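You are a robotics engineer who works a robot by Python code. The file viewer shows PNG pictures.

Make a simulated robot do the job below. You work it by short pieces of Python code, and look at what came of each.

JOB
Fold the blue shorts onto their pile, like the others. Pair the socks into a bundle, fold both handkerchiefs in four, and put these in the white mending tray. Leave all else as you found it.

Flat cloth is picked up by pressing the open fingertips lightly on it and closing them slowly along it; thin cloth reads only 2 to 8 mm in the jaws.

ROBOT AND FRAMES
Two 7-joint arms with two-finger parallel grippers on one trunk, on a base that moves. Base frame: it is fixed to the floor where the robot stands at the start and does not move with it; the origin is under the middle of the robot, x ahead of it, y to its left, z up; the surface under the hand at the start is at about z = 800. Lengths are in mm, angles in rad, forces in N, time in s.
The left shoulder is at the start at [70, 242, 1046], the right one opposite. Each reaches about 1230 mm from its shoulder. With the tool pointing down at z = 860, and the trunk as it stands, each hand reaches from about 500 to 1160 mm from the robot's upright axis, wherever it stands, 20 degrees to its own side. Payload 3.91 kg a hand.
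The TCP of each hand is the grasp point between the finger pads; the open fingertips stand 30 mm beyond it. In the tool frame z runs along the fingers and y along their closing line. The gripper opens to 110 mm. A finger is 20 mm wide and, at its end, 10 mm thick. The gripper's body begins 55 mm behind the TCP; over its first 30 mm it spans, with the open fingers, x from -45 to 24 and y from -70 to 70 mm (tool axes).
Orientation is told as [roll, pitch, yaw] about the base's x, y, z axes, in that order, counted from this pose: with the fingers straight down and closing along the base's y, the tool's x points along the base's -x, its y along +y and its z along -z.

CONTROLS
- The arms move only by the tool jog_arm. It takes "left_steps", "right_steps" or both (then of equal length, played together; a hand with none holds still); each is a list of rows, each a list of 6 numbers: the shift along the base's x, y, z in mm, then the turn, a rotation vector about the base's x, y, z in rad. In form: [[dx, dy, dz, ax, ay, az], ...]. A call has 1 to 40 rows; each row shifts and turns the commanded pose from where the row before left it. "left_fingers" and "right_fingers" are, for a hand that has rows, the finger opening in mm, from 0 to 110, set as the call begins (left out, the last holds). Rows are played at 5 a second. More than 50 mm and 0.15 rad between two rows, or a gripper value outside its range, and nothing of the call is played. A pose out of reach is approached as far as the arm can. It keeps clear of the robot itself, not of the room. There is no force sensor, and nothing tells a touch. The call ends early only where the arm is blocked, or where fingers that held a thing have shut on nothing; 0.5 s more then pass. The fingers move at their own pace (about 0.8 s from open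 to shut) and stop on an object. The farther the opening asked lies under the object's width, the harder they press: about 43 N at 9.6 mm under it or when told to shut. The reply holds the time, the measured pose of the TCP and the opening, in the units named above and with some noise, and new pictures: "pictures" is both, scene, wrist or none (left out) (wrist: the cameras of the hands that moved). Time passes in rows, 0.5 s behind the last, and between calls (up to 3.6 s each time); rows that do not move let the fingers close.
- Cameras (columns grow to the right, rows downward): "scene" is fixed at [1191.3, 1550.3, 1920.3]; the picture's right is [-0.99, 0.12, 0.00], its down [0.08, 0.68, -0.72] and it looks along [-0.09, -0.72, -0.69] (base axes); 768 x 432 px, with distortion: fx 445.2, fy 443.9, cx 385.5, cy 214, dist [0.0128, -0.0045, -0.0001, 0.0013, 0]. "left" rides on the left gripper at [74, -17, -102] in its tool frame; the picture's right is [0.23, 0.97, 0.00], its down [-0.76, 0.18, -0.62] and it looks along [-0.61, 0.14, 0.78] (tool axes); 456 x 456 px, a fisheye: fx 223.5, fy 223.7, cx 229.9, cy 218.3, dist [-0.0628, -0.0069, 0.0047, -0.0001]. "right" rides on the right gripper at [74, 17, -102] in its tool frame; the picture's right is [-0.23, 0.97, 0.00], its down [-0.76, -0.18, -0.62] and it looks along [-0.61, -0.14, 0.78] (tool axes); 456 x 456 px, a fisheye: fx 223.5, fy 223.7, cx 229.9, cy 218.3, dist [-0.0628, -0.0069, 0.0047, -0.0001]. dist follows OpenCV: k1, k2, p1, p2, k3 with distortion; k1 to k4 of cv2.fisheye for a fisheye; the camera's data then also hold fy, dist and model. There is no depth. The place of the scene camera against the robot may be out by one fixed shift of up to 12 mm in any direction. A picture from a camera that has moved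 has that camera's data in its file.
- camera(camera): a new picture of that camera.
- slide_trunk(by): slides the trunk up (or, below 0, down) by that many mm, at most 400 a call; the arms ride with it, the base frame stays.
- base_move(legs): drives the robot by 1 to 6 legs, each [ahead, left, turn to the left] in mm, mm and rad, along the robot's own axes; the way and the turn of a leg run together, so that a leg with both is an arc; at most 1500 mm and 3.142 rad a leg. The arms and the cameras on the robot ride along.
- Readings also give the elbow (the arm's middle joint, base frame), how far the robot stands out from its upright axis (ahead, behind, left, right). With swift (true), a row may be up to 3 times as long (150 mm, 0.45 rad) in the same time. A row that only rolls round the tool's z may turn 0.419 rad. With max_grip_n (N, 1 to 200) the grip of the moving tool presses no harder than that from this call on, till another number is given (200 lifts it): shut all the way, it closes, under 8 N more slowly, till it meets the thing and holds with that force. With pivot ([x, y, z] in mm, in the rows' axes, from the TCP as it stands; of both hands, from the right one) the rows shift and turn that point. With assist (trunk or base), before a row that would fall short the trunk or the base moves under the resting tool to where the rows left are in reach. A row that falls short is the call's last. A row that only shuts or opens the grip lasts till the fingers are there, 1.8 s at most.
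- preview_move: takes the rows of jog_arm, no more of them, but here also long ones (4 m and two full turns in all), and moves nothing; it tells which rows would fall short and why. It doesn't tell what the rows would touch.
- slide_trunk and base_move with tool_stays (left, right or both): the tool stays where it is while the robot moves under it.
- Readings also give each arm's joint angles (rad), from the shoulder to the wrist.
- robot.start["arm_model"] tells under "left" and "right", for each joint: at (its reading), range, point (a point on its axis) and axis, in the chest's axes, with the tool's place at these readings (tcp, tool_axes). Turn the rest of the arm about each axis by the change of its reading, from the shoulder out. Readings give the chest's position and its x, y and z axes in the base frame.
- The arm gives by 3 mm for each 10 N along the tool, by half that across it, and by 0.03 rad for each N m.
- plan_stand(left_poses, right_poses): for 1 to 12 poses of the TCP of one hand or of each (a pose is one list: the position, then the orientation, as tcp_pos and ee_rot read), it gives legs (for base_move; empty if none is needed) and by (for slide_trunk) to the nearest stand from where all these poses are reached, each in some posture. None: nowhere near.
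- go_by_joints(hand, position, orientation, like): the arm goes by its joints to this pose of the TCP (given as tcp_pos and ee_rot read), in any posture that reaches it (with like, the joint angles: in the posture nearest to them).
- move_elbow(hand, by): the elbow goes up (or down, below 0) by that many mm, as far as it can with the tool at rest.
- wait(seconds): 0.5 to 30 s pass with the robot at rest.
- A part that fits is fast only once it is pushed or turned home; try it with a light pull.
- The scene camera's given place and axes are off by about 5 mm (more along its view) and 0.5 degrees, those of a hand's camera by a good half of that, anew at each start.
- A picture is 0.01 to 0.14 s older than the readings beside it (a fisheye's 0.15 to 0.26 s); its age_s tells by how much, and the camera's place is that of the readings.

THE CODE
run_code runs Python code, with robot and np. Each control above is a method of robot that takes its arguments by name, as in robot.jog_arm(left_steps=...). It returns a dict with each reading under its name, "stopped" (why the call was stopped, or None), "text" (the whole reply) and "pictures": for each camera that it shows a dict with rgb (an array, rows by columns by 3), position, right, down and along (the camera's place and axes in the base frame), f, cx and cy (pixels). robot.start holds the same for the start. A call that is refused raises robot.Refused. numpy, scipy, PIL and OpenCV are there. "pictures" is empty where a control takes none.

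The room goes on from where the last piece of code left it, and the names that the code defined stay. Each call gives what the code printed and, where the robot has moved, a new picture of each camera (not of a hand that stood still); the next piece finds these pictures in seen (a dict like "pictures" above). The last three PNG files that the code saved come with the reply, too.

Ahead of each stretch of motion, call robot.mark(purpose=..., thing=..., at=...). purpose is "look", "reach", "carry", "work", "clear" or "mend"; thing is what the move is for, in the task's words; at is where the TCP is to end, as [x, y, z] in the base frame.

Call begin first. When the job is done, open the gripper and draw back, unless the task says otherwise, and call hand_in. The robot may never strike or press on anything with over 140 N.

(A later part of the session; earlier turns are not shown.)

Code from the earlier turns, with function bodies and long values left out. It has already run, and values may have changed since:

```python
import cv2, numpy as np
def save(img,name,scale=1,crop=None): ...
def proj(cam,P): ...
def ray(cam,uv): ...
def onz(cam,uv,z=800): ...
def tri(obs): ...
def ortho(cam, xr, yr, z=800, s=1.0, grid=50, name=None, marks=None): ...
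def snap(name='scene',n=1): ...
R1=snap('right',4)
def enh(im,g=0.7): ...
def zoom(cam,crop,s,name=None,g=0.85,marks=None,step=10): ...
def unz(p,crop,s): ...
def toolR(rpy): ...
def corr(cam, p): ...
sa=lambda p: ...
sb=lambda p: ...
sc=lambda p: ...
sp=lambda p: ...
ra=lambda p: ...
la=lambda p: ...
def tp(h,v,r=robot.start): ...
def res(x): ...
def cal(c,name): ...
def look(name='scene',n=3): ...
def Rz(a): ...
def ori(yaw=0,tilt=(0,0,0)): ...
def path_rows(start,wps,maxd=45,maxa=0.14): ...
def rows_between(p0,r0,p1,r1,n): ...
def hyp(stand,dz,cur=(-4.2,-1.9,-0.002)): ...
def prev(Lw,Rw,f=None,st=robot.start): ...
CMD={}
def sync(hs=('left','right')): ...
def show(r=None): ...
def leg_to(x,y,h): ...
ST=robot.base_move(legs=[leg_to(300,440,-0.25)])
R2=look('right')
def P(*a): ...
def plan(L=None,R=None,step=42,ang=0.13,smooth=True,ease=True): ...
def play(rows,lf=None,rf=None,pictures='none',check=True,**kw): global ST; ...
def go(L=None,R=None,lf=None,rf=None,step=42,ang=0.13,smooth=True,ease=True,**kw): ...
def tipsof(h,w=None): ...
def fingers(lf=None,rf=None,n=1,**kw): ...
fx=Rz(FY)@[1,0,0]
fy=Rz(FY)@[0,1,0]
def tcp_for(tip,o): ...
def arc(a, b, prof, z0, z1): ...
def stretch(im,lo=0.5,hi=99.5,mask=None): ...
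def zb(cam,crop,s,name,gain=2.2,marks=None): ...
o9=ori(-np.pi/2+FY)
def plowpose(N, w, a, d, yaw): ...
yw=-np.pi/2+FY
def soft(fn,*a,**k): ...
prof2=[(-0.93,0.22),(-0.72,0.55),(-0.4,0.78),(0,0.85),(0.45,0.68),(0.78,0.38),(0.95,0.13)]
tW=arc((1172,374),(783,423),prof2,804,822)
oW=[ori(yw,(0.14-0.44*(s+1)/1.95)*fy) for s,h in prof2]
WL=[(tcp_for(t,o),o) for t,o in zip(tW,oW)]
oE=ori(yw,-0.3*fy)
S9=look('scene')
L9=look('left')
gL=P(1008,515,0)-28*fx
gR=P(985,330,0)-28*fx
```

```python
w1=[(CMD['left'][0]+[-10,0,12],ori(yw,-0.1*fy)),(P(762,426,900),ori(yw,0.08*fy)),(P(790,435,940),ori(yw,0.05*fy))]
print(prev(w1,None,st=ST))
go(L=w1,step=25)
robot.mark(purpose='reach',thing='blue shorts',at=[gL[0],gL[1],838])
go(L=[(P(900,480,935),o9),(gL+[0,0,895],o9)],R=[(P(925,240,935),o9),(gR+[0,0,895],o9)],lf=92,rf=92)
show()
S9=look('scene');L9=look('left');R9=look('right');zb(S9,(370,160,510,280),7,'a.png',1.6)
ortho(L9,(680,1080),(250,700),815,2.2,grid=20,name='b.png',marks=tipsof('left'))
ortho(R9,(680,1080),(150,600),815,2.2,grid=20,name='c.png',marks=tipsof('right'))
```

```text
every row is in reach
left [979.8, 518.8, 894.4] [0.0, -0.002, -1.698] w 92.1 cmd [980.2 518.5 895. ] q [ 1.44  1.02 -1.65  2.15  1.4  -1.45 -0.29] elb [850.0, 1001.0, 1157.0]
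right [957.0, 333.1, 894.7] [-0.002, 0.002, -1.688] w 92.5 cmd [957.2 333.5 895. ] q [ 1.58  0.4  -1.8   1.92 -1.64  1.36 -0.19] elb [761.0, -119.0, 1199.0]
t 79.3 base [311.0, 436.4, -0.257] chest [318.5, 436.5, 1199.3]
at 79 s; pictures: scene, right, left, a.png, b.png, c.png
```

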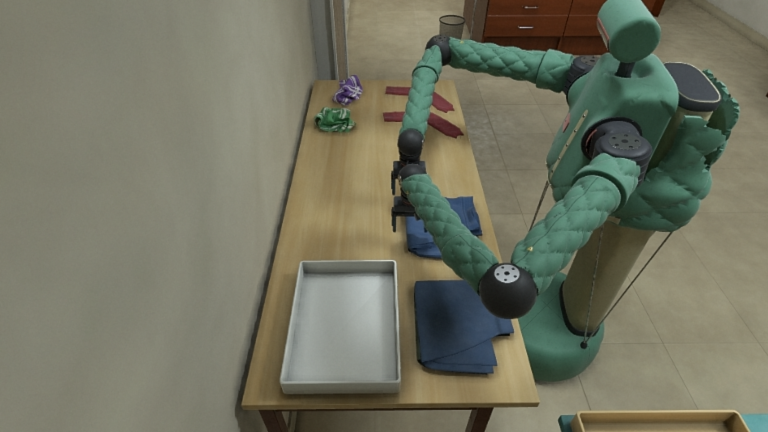

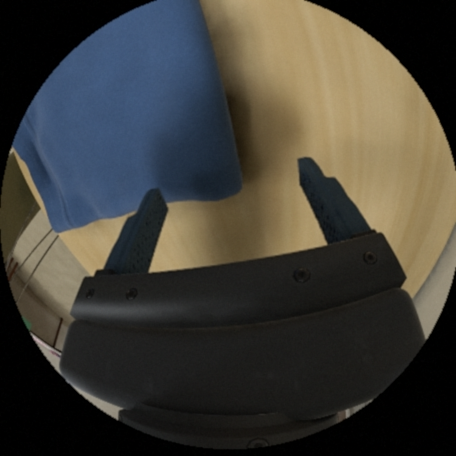

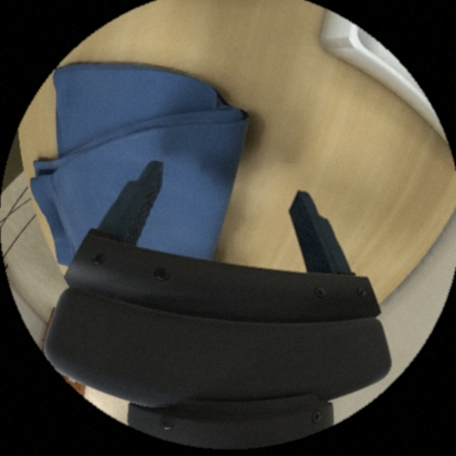

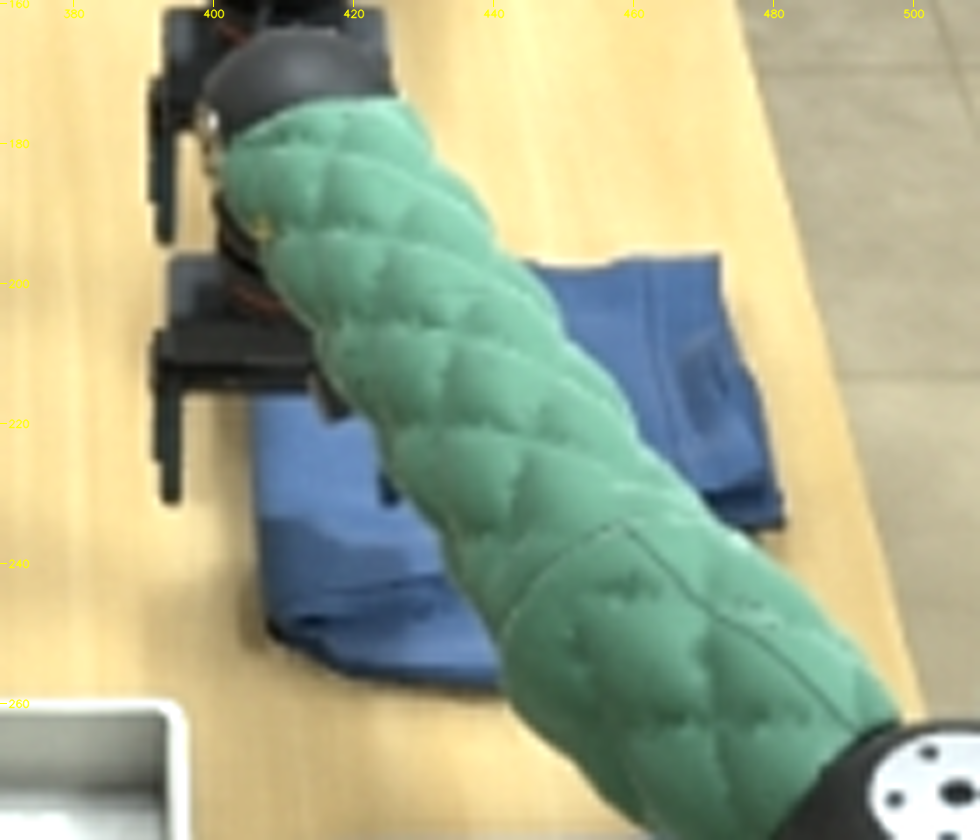

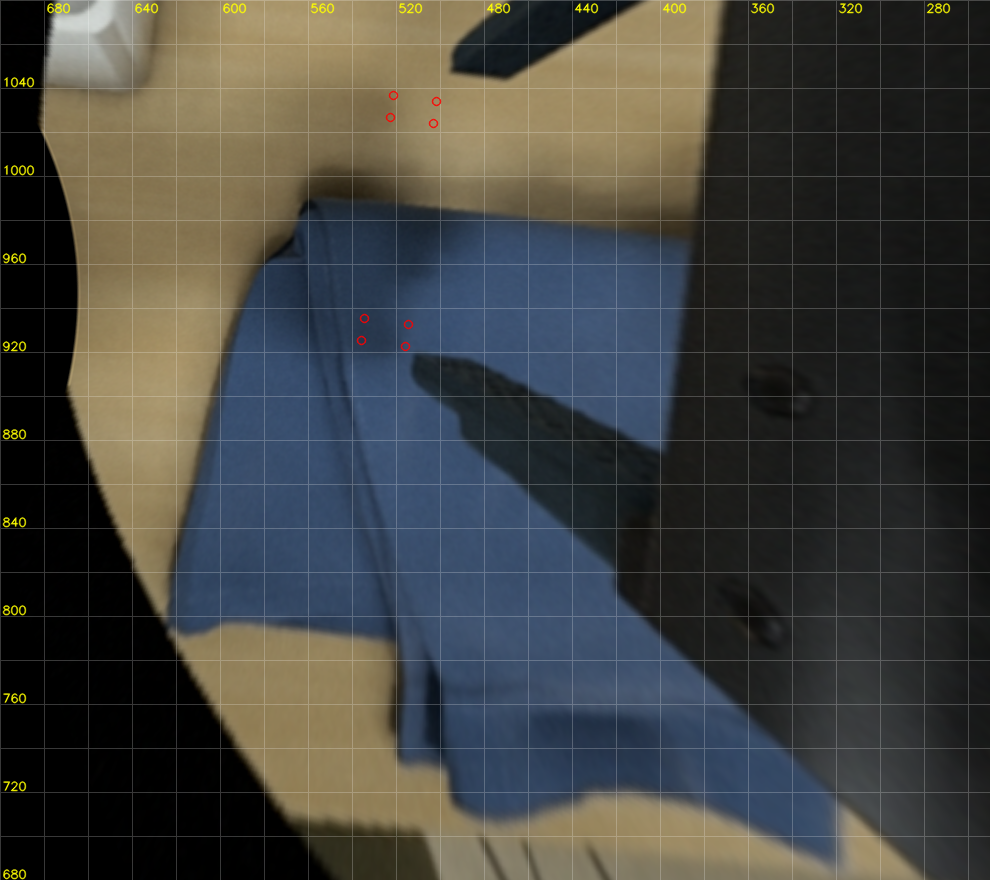

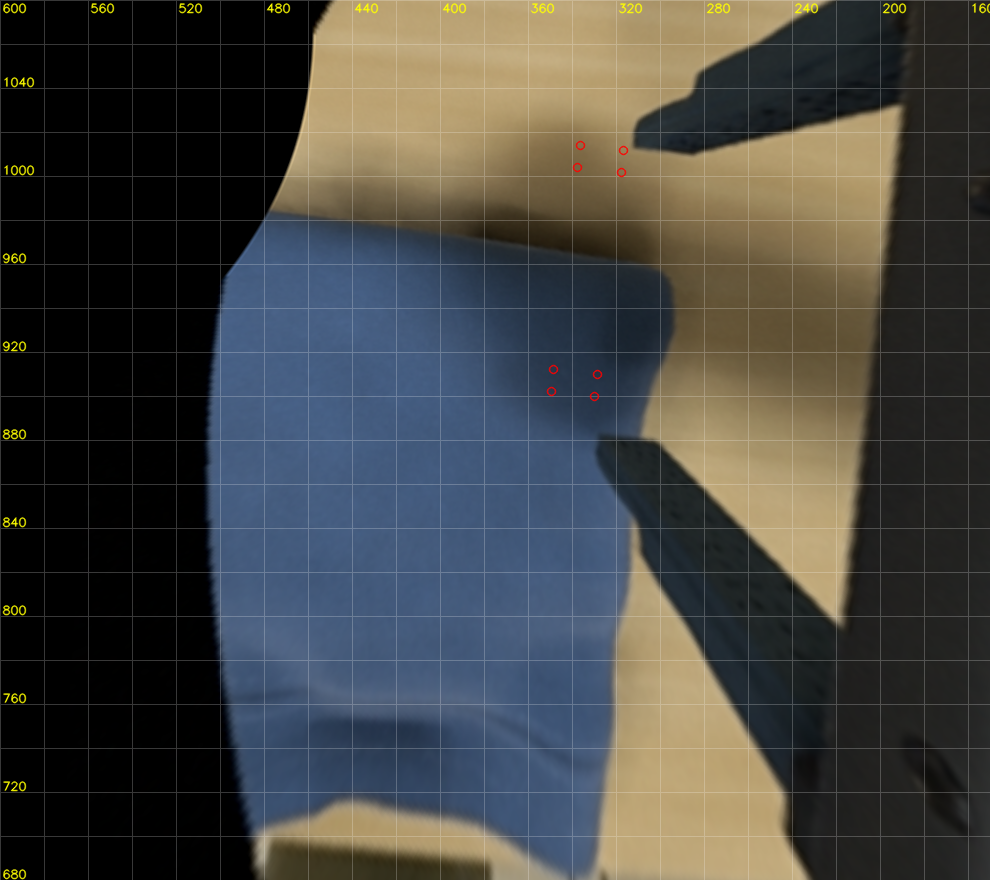

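```python
NL=P(986,521,808.5)-58*fx;NR=P(966,340,808)-58*fx
pl=plowpose(NL,72,0.118,fx,yw);pr=plowpose(NR,72,0.118,fx,yw)
go(L=[(pl[0]+[0,0,25],pl[1]),pl],R=[(pr[0]+[0,0,25],pr[1]),pr],lf=72,rf=72,step=14)
show()
for w,a in ((61,0.135),(50,0.16),(40,0.18),(30,0.19)):
    soft(go,L=[plowpose(NL,w,a,fx,yw)],R=[plowpose(NR,w,a,fx,yw)],lf=w,rf=w,ease=False,check=False)
    print(ST['left_gripper_width'],ST['right_gripper_width'],ST['left_tcp_pos'],ST['right_tcp_pos'])
soft(fingers,0,0);show()
L9=look('left');R9=look('right');S9=look('scene')
zb(L9,(20,20,340,280),3,'a.png');zb(R9,(20,20,340,280),3,'b.png')
```

```text
left [967.2, 523.0, 835.5] [-0.115, -0.003, -1.698] w 72.1 cmd [967.4 523.3 834.1] q [ 1.36  1.   -1.67  2.1   1.43 -1.42 -0.33] elb [852.0, 995.0, 1130.0]
right [947.1, 342.4, 835.0] [-0.115, 0.0, -1.688] w 72.4 cmd [947.4 342.3 833.6] q [ 1.5   0.37 -1.82  1.85 -1.6   1.35 -0.24] elb [768.0, -105.0, 1156.0]
t 80.9 base [311.0, 436.4, -0.257] chest [317.8, 436.7, 1199.6]
61.2 61.5 [964.0, 523.5, 835.3] [942.7, 342.8, 835.0]
47.9 49.6 [958.0, 523.9, 835.3] [936.8, 343.4, 835.2]
38.4 40.5 [952.7, 524.6, 835.7] [933.2, 344.4, 834.9]
30.3 30.9 [949.6, 525.3, 836.4] [929.4, 344.5, 835.6]
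left [948.8, 525.3, 840.2] [-0.195, -0.005, -1.7] w 12.6 cmd [948.7 525.7 835.1] q [ 1.37  1.01 -1.68  2.1   1.51 -1.44 -0.35] elb [851.0, 996.0, 1133.0]
right [928.1, 345.1, 837.7] [-0.192, 0.005, -1.689] w 10.5 cmd [928.7 344.7 834.6] q [ 1.49  0.38 -1.81  1.85 -1.54  1.37 -0.25] elb [766.0, -107.0, 1151.0]
t 86.2 base [311.0, 436.4, -0.257] chest [316.1, 436.7, 1201.1]
at 86 s; pictures: scene, right, left, a.png, b.png
```

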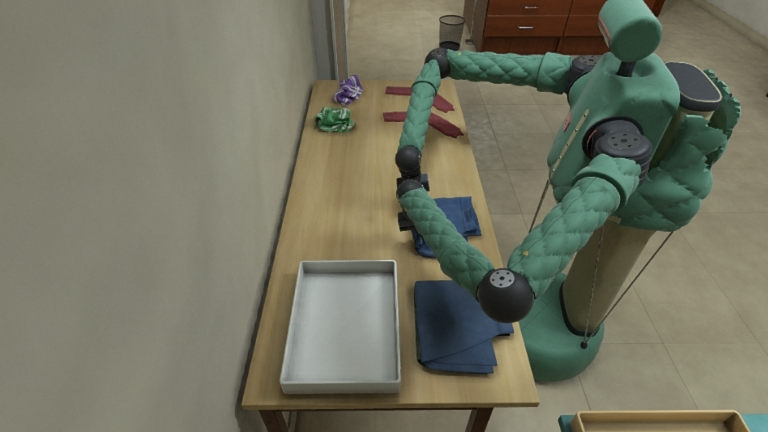

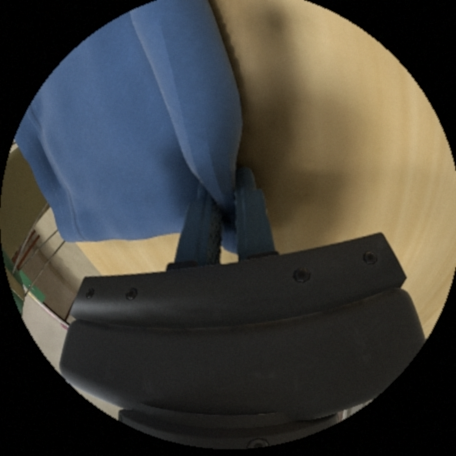

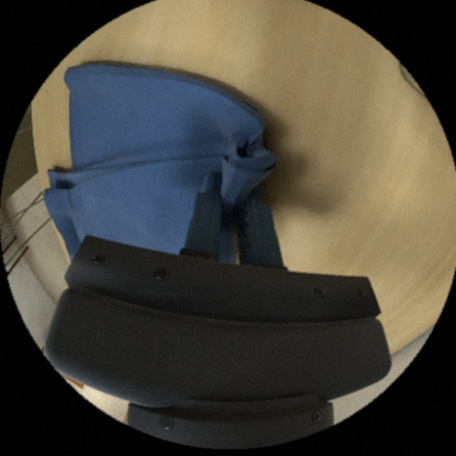

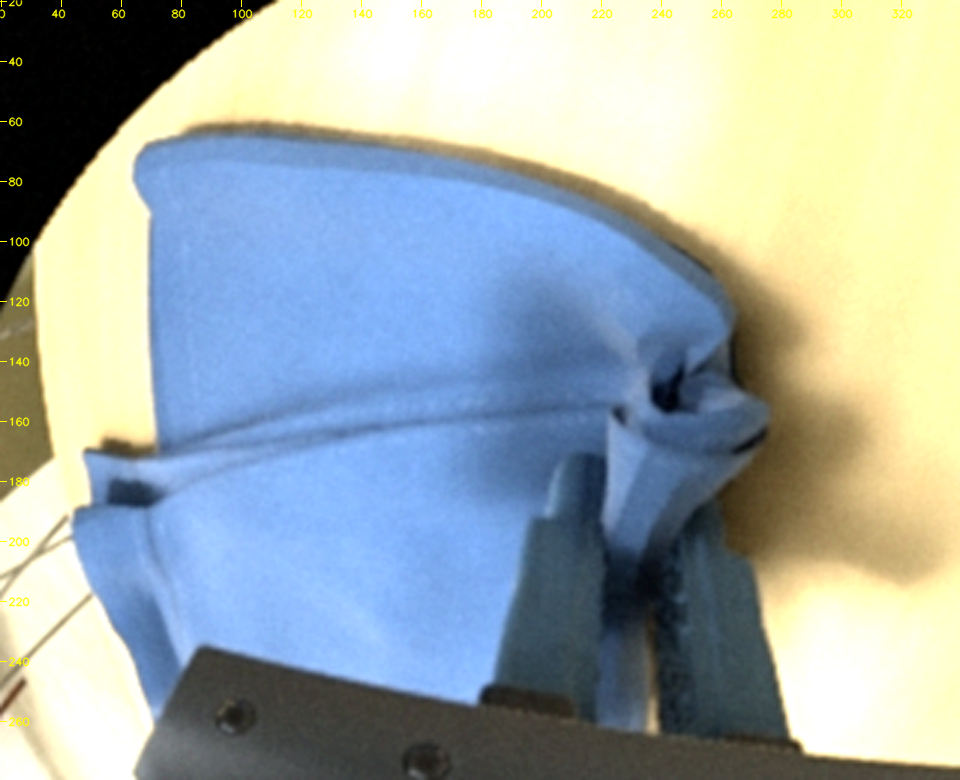

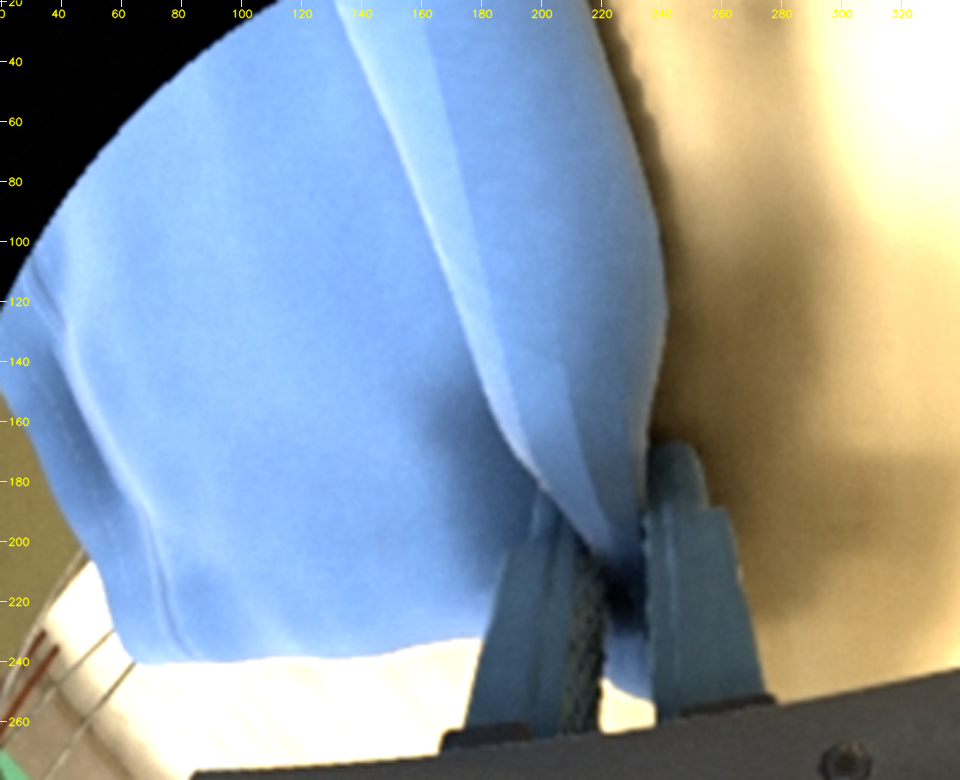

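```python
tL0=P(943,526,810);tR0=P(922,346,810)
def both(d,a=0.0,yawd=0):
    o=ori(yw+yawd,a*fy);return (tcp_for(tL0+d,o),o),(tcp_for(tR0+d,o),o)
DEND=P(26,401,22)
seq=[both(P(-25,3,50),0.15),both(P(-70,10,160),0.05),both(P(-110,60,245),0)]
seq2=[both(P(-150,250,250)),both(DEND-215*fx+[0,0,222]),both(DEND-105*fx+[0,0,100],0.15),both(DEND,0.2)]
print(prev([s[0] for s in seq+seq2],[s[1] for s in seq+seq2],st=ST))
robot.mark(purpose='carry',thing='blue shorts',at=seq2[-1][0][0].tolist())
go(L=[s[0] for s in seq],R=[s[1] for s in seq],step=28)
show()
L9=look('left');R9=look('right');S9=look('scene');zb(S9,(370,130,520,290),6,'a.png',1.6)
```

```text
left hand would fall short: row 4, 5 (row 4: joint 4 at its end (1 is at the shoulder); short by 158.0 mm and 0.0 rad; another posture of the arm reaches the last pose; with assist the robot looks for a place from which the rows are in reach)
right hand would fall short: row 4, 5 (row 4: the arm would meet the other arm; short by 68.0 mm and 0.0 rad; the last pose is in reach with the trunk moved by -300.0 mm; with assist the robot looks for a place from which the rows are in reach)
left [832.6, 586.1, 1084.4] [-0.005, -0.005, -1.695] w 11.2 cmd [ 833.  586. 1085.] q [ 1.67  1.24 -1.46  2.5   1.75 -1.66 -0.16] elb [769.0, 1081.0, 1227.0]
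right [811.2, 406.4, 1085.2] [-0.005, 0.004, -1.69] w 9.9 cmd [ 812.  406. 1085.] q [ 1.79  0.35 -1.6   2.19 -1.38  1.48  0.12] elb [764.0, -94.0, 1313.0]
t 89.7 base [310.9, 436.4, -0.257] chest [317.0, 437.9, 1201.6]
at 90 s; pictures: scene, right, left, a.png
```

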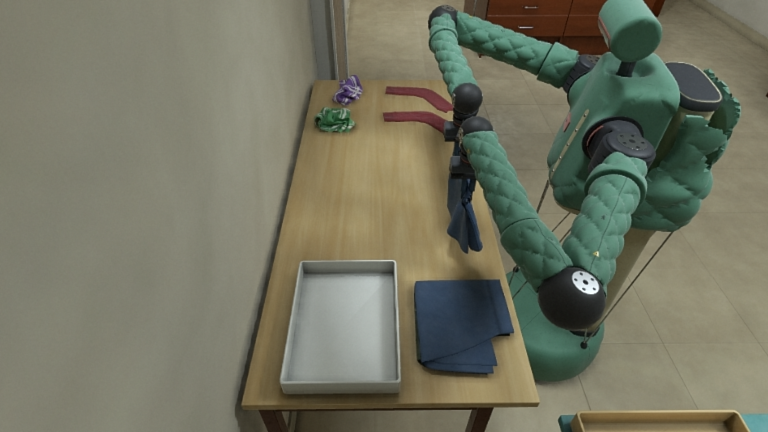

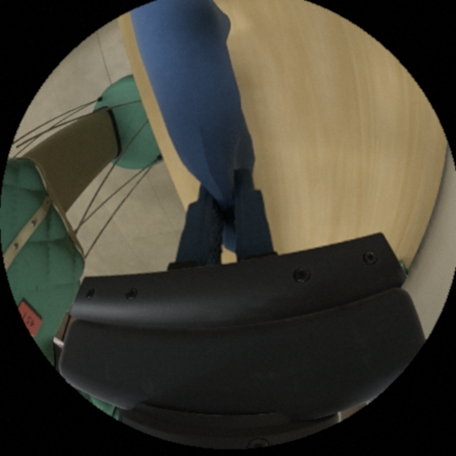

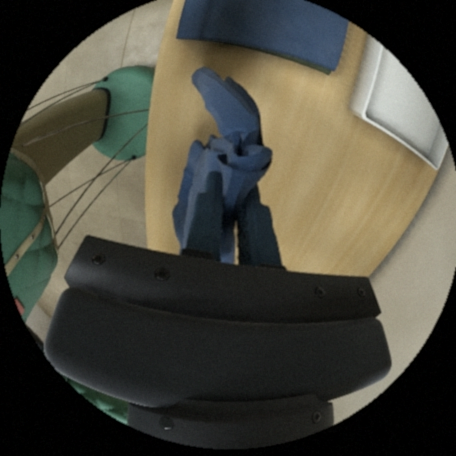

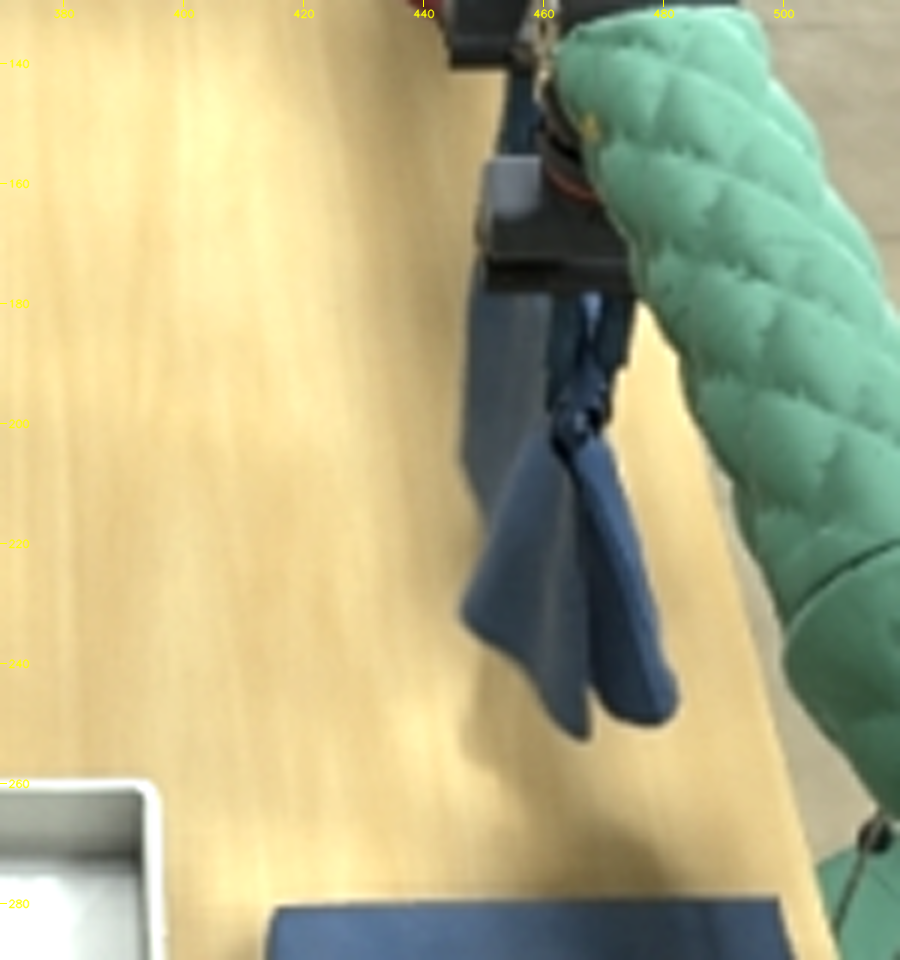

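```python
seq2=[both(DEND-215*fx+[0,0,222]),both(DEND-105*fx+[0,0,100],0.15),both(DEND,0.2)]
cur=tuple(ST['robot x, y, heading'])
for b in [(226,566,-0.257),(210,600,-0.257)]:
    print(b,prev([s[0] for s in seq2],[s[1] for s in seq2],hyp(b,0,cur),st=ST))
b=(220,580,-0.257)
if 'every row' in prev([s[0] for s in seq2],[s[1] for s in seq2],hyp(b,0,cur),st=ST):
    ST=robot.base_move(legs=[leg_to(*b)]);sync();show()
    go(L=[seq2[0][0]],R=[seq2[0][1]],step=30);show()
    L9=look('left');R9=look('right');S9=look('scene');zb(S9,(400,170,550,390),5,'a.png',1.6)
```

```text
(226, 566, -0.257) every row is in reach
(210, 600, -0.257) every row is in reach
left [741.3, 729.6, 1084.8] [0.0, -0.005, -1.693] w 11.2 cmd [ 741.3  729.6 1084.8] q [ 1.67  1.23 -1.46  2.5   1.74 -1.66 -0.16] elb [678.0, 1224.0, 1227.0]
right [719.8, 550.3, 1085.2] [-0.002, 0.0, -1.689] w 9.9 cmd [ 719.8  550.3 1085.2] q [ 1.79  0.35 -1.6   2.19 -1.38  1.49  0.12] elb [673.0, 50.0, 1314.0]
t 94.6 base [212.5, 578.8, -0.259] chest [225.5, 581.9, 1201.6]
left [755.7, 953.1, 1084.0] [-0.002, 0.002, -1.695] w 11.2 cmd [ 755.7  953.8 1084. ] q [ 1.66  1.73 -1.44  2.42  1.72 -1.73 -0.73] elb [435.0, 1331.0, 1196.0]
right [734.3, 773.5, 1084.5] [-0.003, -0.002, -1.696] w 9.9 cmd [ 734.7  773.8 1084. ] q [ 1.8  -0.08 -1.57  1.88 -1.37  1.48  0.24] elb [746.0, 270.0, 1316.0]
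t 97.1 base [212.6, 578.6, -0.259] chest [225.0, 584.5, 1194.9]
at 98 s; pictures: scene, right, left, a.png
```

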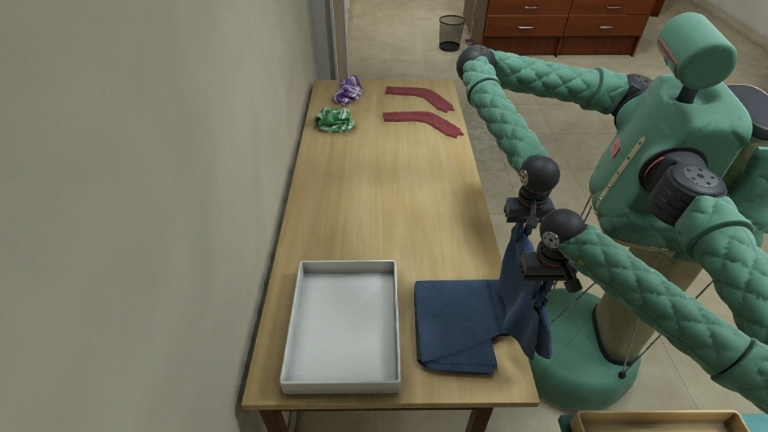

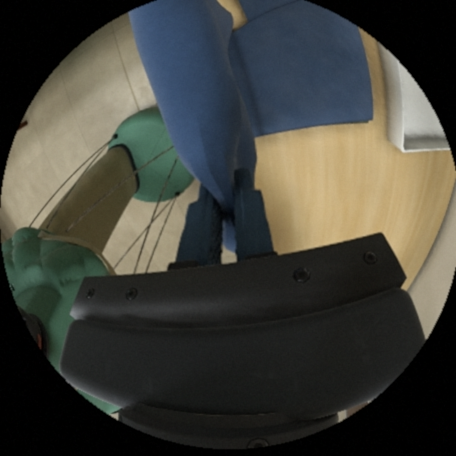

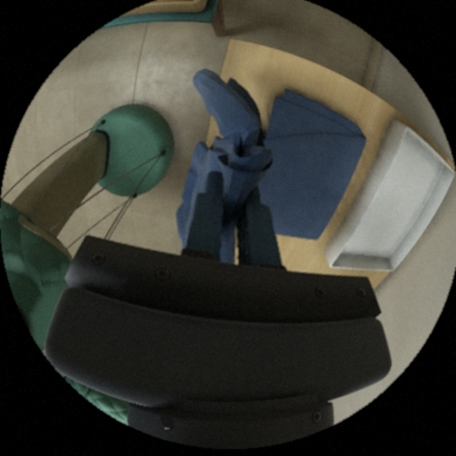

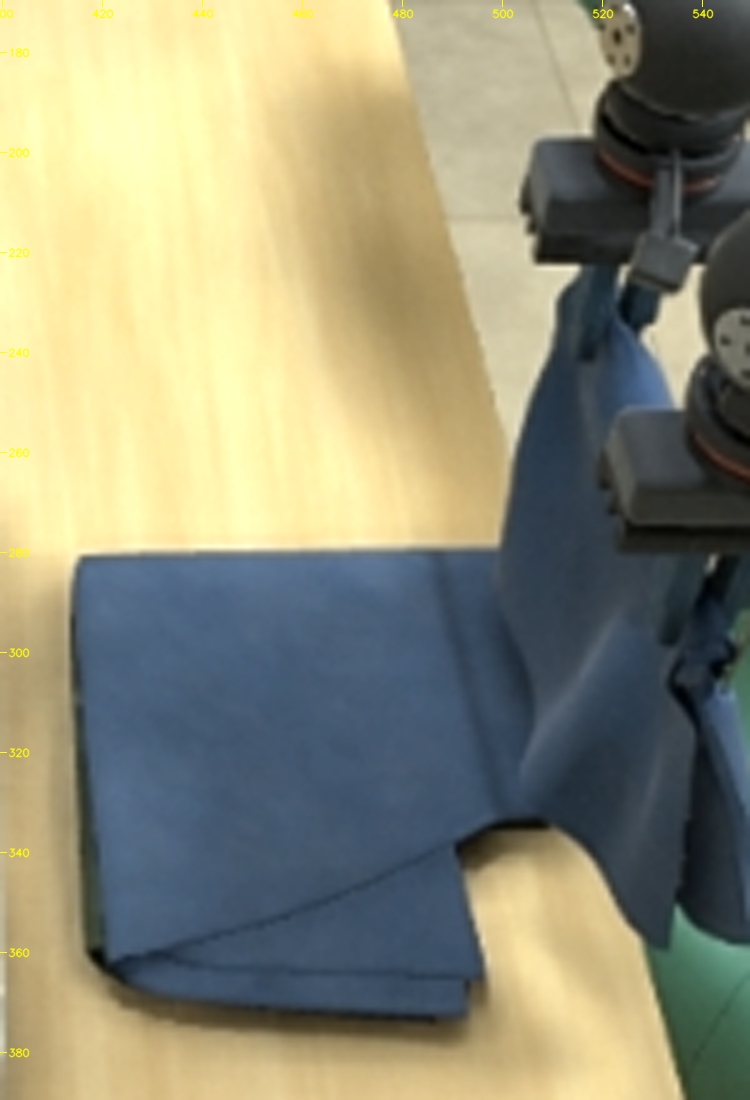

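```python
seq3=[both(DEND-240*fx+[0,0,172],0.15),both(DEND-160*fx+[0,0,105],0.25),both(DEND-70*fx+[0,0,45],0.28),both(DEND+[0,0,6],0.28)]
print(prev([s[0] for s in seq3],[s[1] for s in seq3],st=ST))
go(L=[s[0] for s in seq3],R=[s[1] for s in seq3],step=22);show()
L9=look('left');R9=look('right');S9=look('scene');zb(S9,(390,230,550,390),6,'a.png',1.6)
ortho(L9,(680,1080),(680,1100),830,2.2,grid=20,name='b.png',marks=tipsof('left'))
ortho(R9,(680,1080),(550,950),830,2.2,grid=20,name='c.png',marks=tipsof('right'))
```

```text
every row is in reach
left [976.9, 925.9, 867.3] [-0.281, 0.003, -1.696] w 11.2 cmd [977.2 926.  866.8] q [ 1.44  1.29 -1.67  1.82  1.64 -1.58 -0.91] elb [654.0, 1241.0, 1168.0]
right [954.9, 746.3, 868.2] [-0.281, -0.002, -1.697] w 9.9 cmd [956.2 746.  866.8] q [ 1.48 -0.15 -1.73  1.25 -1.35  1.49 -0.33] elb [760.0, 304.0, 1144.0]
t 102.0 base [212.6, 578.6, -0.259] chest [227.3, 584.1, 1196.0]
at 103 s; pictures: scene, right, left, a.png, b.png, c.png
```

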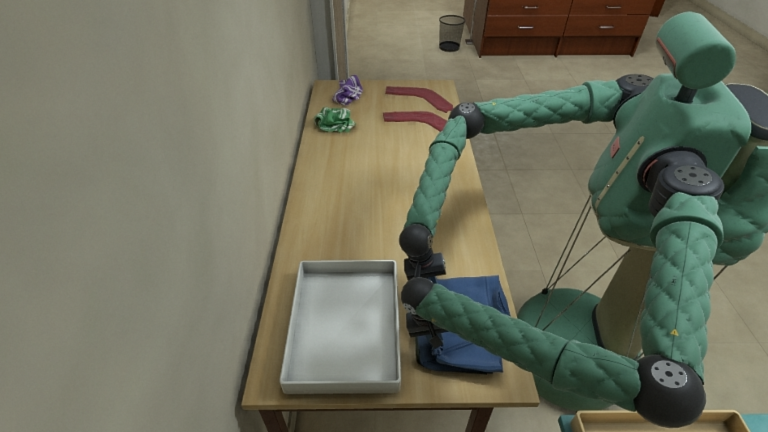

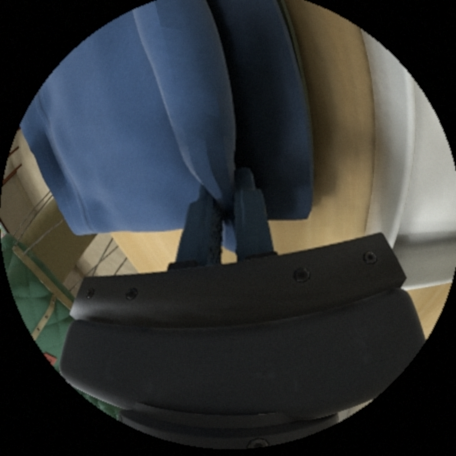

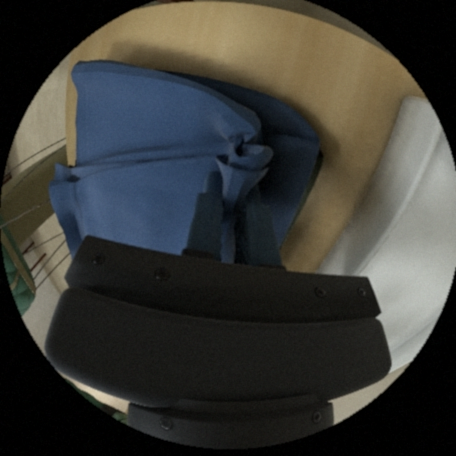

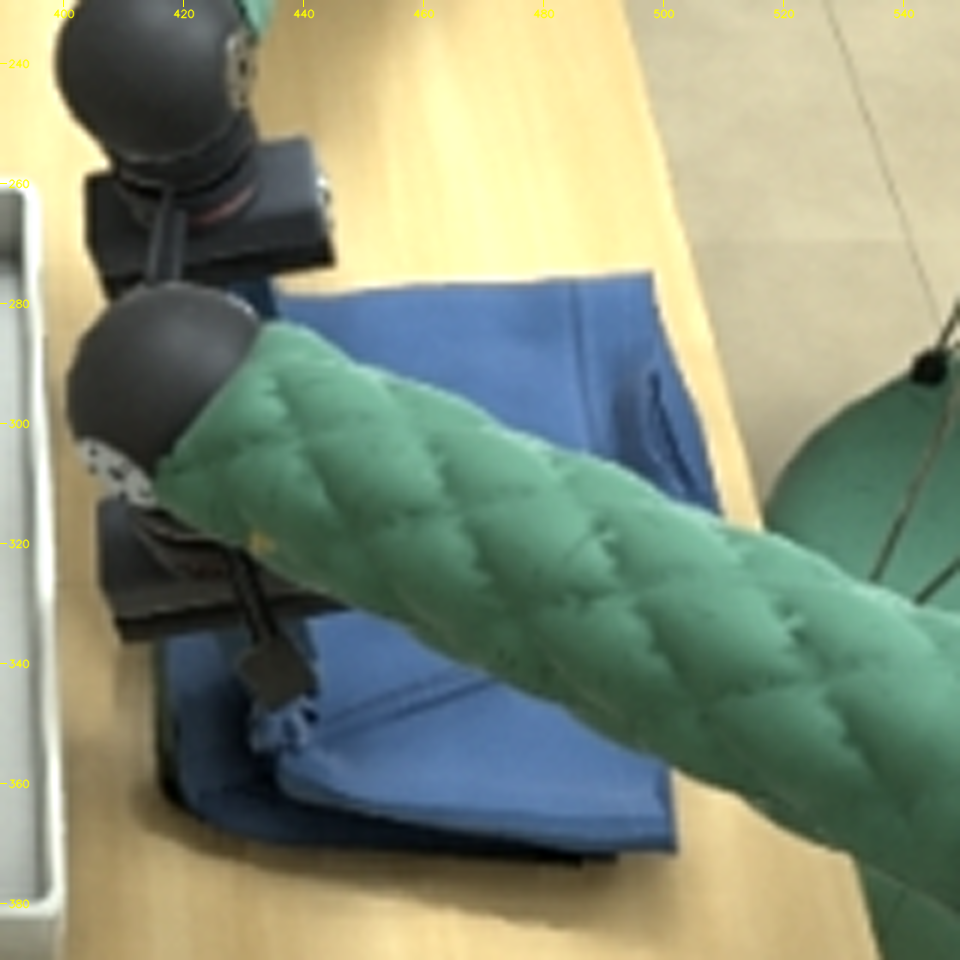

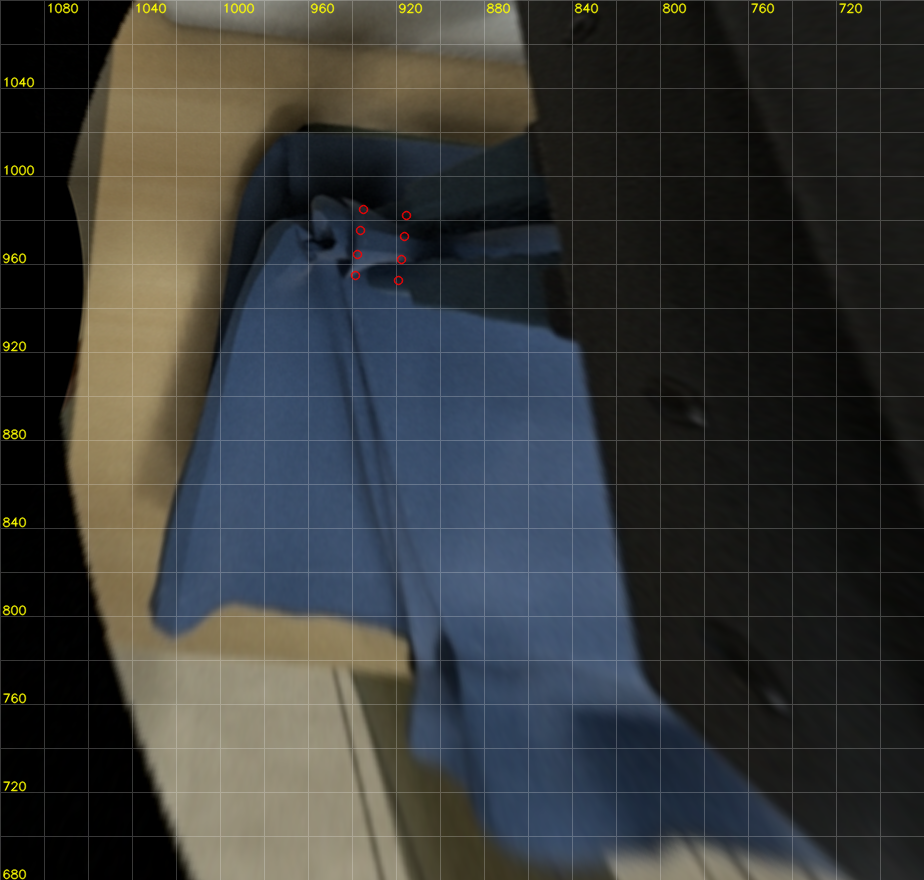

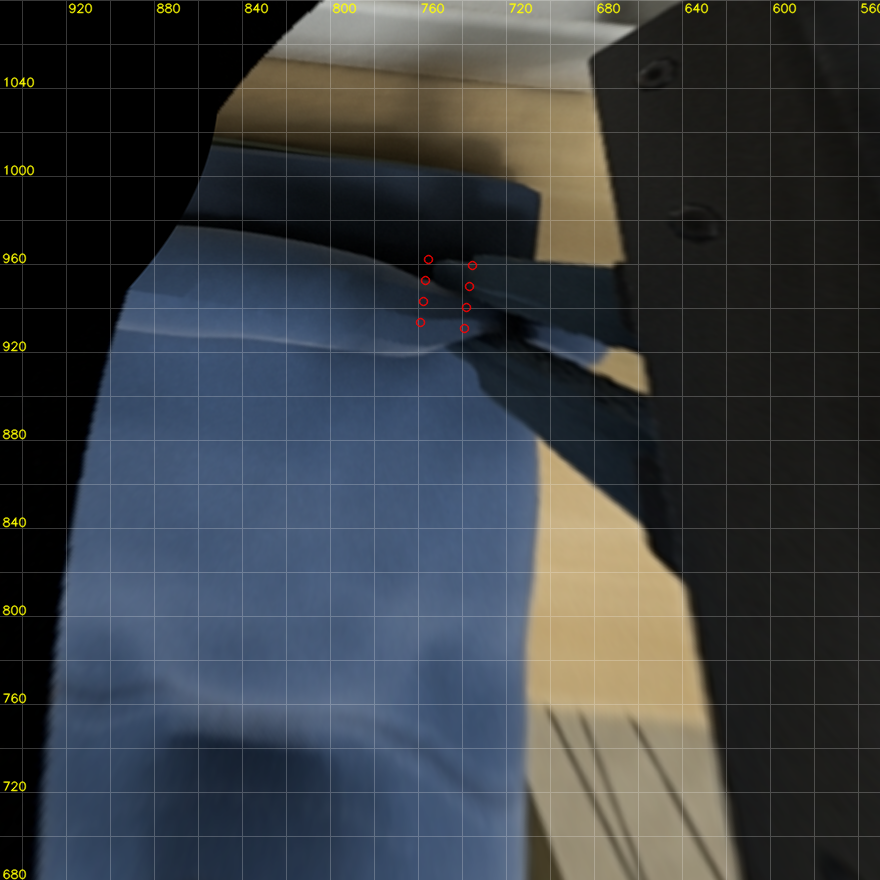

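```python
a,b=both(DEND+5*fx+[0,0,2],0.25)
go(L=[a],R=[b],step=6,ease=False)
robot.mark(purpose='clear',thing='blue shorts',at=(a[0]+45*fx+[0,0,70]).tolist())
a,b=both(DEND+25*fx+[0,0,3],0.15)
soft(go,L=[a],R=[b],lf=52,rf=52,step=7,ease=False)
s4=[both(DEND+42*fx+[0,0,14],0.1),both(DEND+48*fx+[0,0,80],0.0)]
go(L=[s[0] for s in s4],R=[s[1] for s in s4],step=18);show()
L9=look('left');R9=look('right');S9=look('scene');zb(S9,(390,230,550,390),6,'a.png',1.6)
ortho(L9,(680,1080),(680,1100),830,2.2,grid=20,name='b.png',marks=tipsof('left'))
ortho(R9,(680,1080),(550,950),830,2.2,grid=20,name='c.png',marks=tipsof('right'))
```

```text
left [1016.6, 920.8, 941.4] [0.002, 0.002, -1.698] w 52.0 cmd [1016.6  921.   942. ] q [ 1.51  1.33 -1.61  1.88  1.52 -1.48 -0.88] elb [637.0, 1254.0, 1184.0]
right [995.3, 740.9, 942.2] [0.002, -0.004, -1.698] w 52.0 cmd [995.6 741.  942. ] q [ 1.63 -0.13 -1.74  1.32 -1.48  1.4  -0.26] elb [761.0, 296.0, 1218.0]
t 106.1 base [212.7, 578.6, -0.259] chest [227.8, 584.2, 1194.5]
at 106 s; pictures: scene, right, left, a.png, b.png, c.png
```

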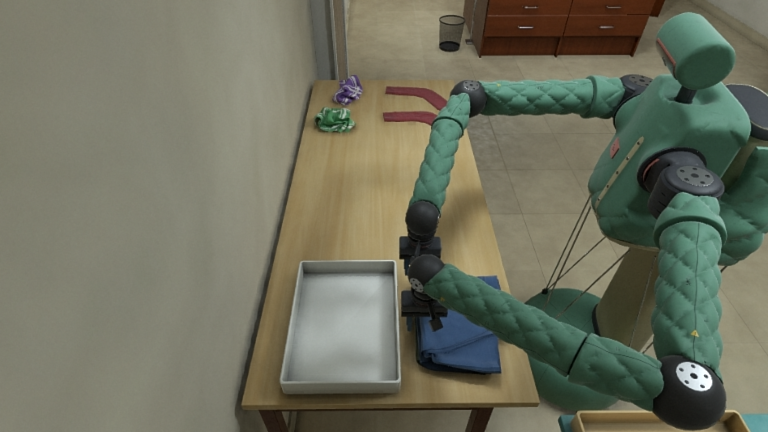

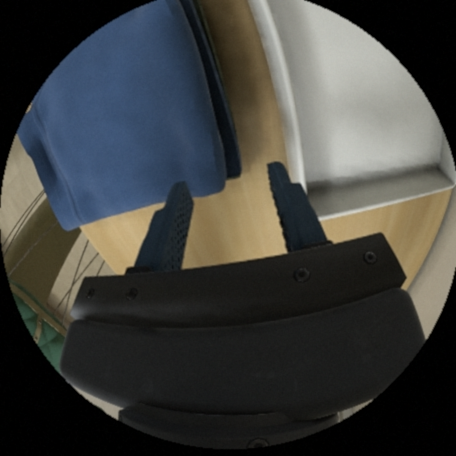

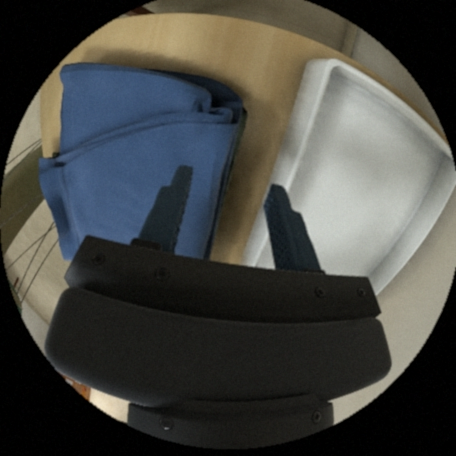

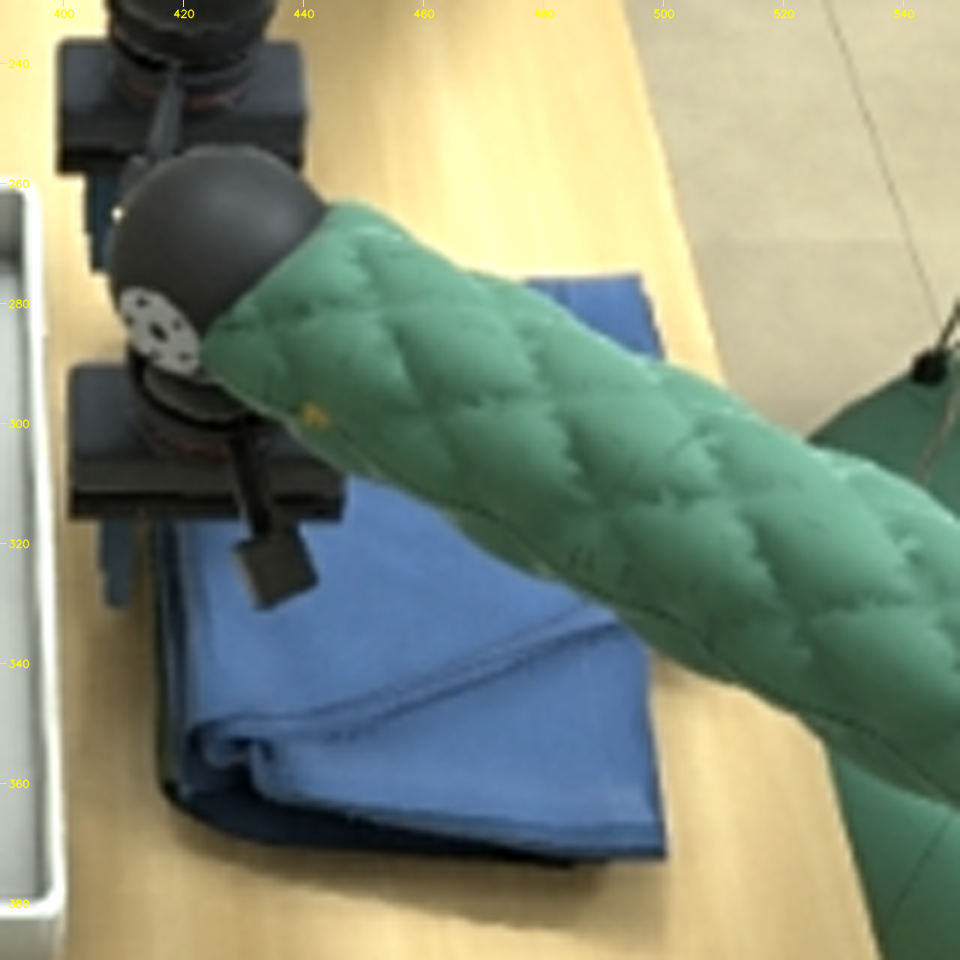

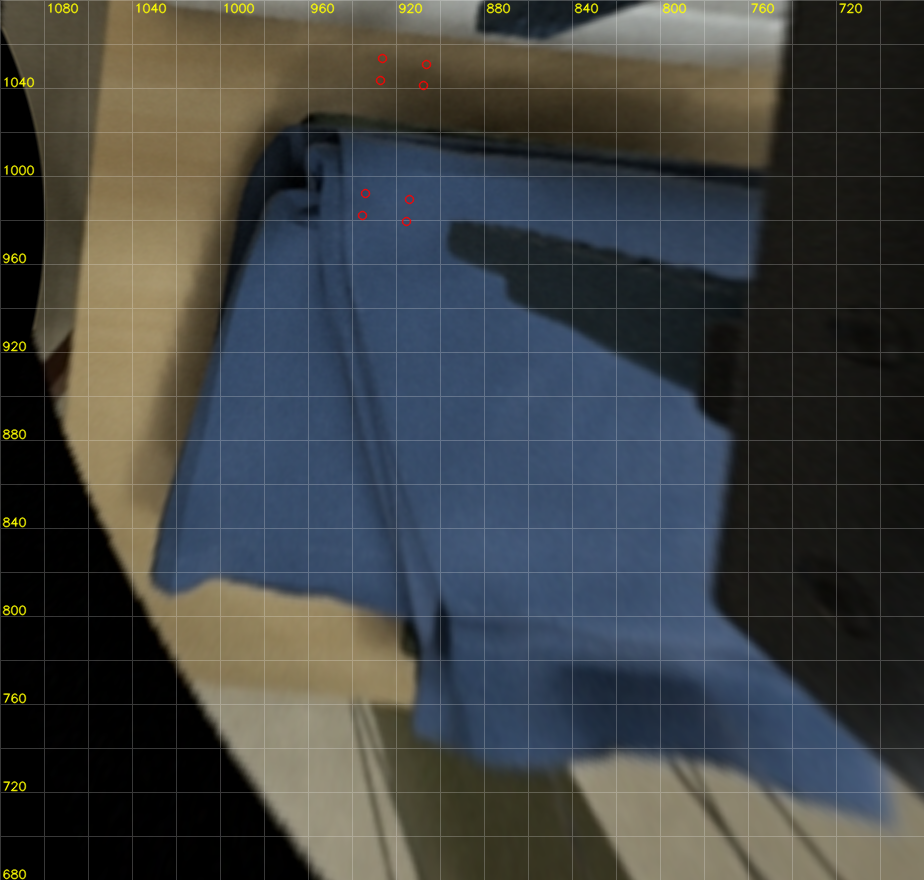

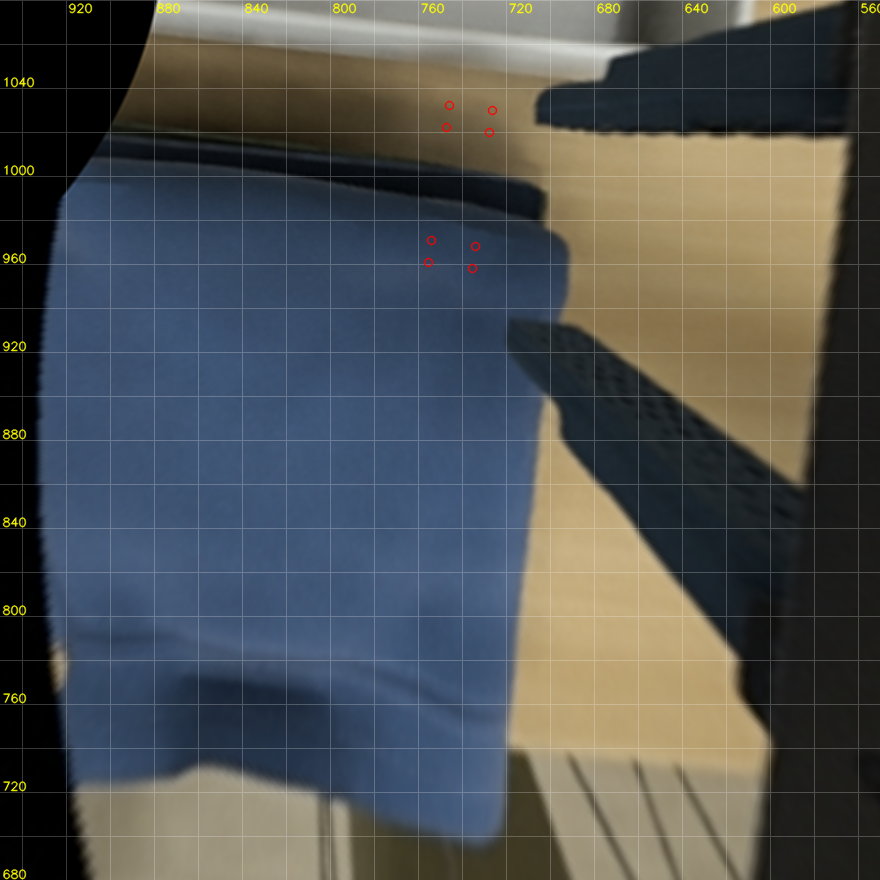

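```python
Rc=cal(R1,'right')
def maskpts(cam,xr,yr,z,fn,s=1.0):
    im=ortho(cam,xr,yr,z,s,grid=0).astype(float);m=fn(im).astype(np.uint8)
    n,lab,st,ce=cv2.connectedComponentsWithStats(m)
    out=[]
    for i in np.argsort(-st[1:,4])+1:
        r,c=np.nonzero(lab==i)
        if len(r)>800*s*s: out.append(np.c_[xr[1]-r/s,yr[1]-c/s])
    return out
red=lambda im:(im[...,0]>1.55*im[...,1])&(im[...,0]>50)
socks=maskpts(R2,(580,1020),(-680,-50),802,red)
socks.sort(key=lambda p:-p[:,1].mean())
from scipy.spatial import cKDTree
def icp(A,B,a0=0):
    a=a0;t=B.mean(0)-Rz(a)[:2,:2]@A.mean(0);T=cKDTree(B);A_=A[::7]
    for i in range(80):
        X=A_@Rz(a)[:2,:2].T+t;d,j=T.query(X);Y=B[j]
        H=(A_-A_.mean(0)).T@(Y-Y.mean(0));a=np.arctan2(H[0,1]-H[1,0],H[0,0]+H[1,1]);t=Y.mean(0)-Rz(a)[:2,:2]@A_.mean(0)
    return a,t,d.mean()
print([ (len(s),s.mean(0)) for s in socks])
aS,tS,e=icp(socks[1],socks[0],0.2);print(aS,tS,e)
mv=lambda p:Rz(aS)[:2,:2]@np.array(p,float)+tS
g2c=P(893,-566);g2t=P(655,-360)
print(mv(g2c),mv(g2t))
ortho(Rc,(580,1020),(-680,-50),802,2,grid=20,name='a.png',marks=[g2c,g2t,mv(g2c),mv(g2t)]+[mv(p) for p in socks[1][::400]])
cur=tuple(ST['robot x, y, heading'])
oc=ori(-np.pi/2-0.2);ot=ori(0.35)
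def prev_after(Lw,Rw,b,dz=0): return prev(Lw,Rw,hyp(b,dz,tuple(ST['robot x, y, heading'])),st=ST)
for b in [(260,150,-0.107),(250,120,-0.2)]:
    print(b,prev_after([((850,100,950),ori(-0.6)),((655,-360,830),ot),((670,-250,950),ori(0.45)),((675,-145,835),ori(0.55))],
      [((950,-200,950),oc),((893,-566,830),oc),((915,-440,950),ori(-np.pi/2-0.1)),((940,-305,835),ori(-np.pi/2))],b))
```

```text
[(35220, array([ 783.859, -250.972])), (33849, array([ 752.642, -486.204]))]
0.17934908502886215 [-42.946  92.648] 0.3916019314293225
[ 936.699 -304.972] [ 665.768 -144.733]
(260, 150, -0.107) every row is in reach
(250, 120, -0.2) every row is in reach
at 106 s; pictures: scene, a.png
```

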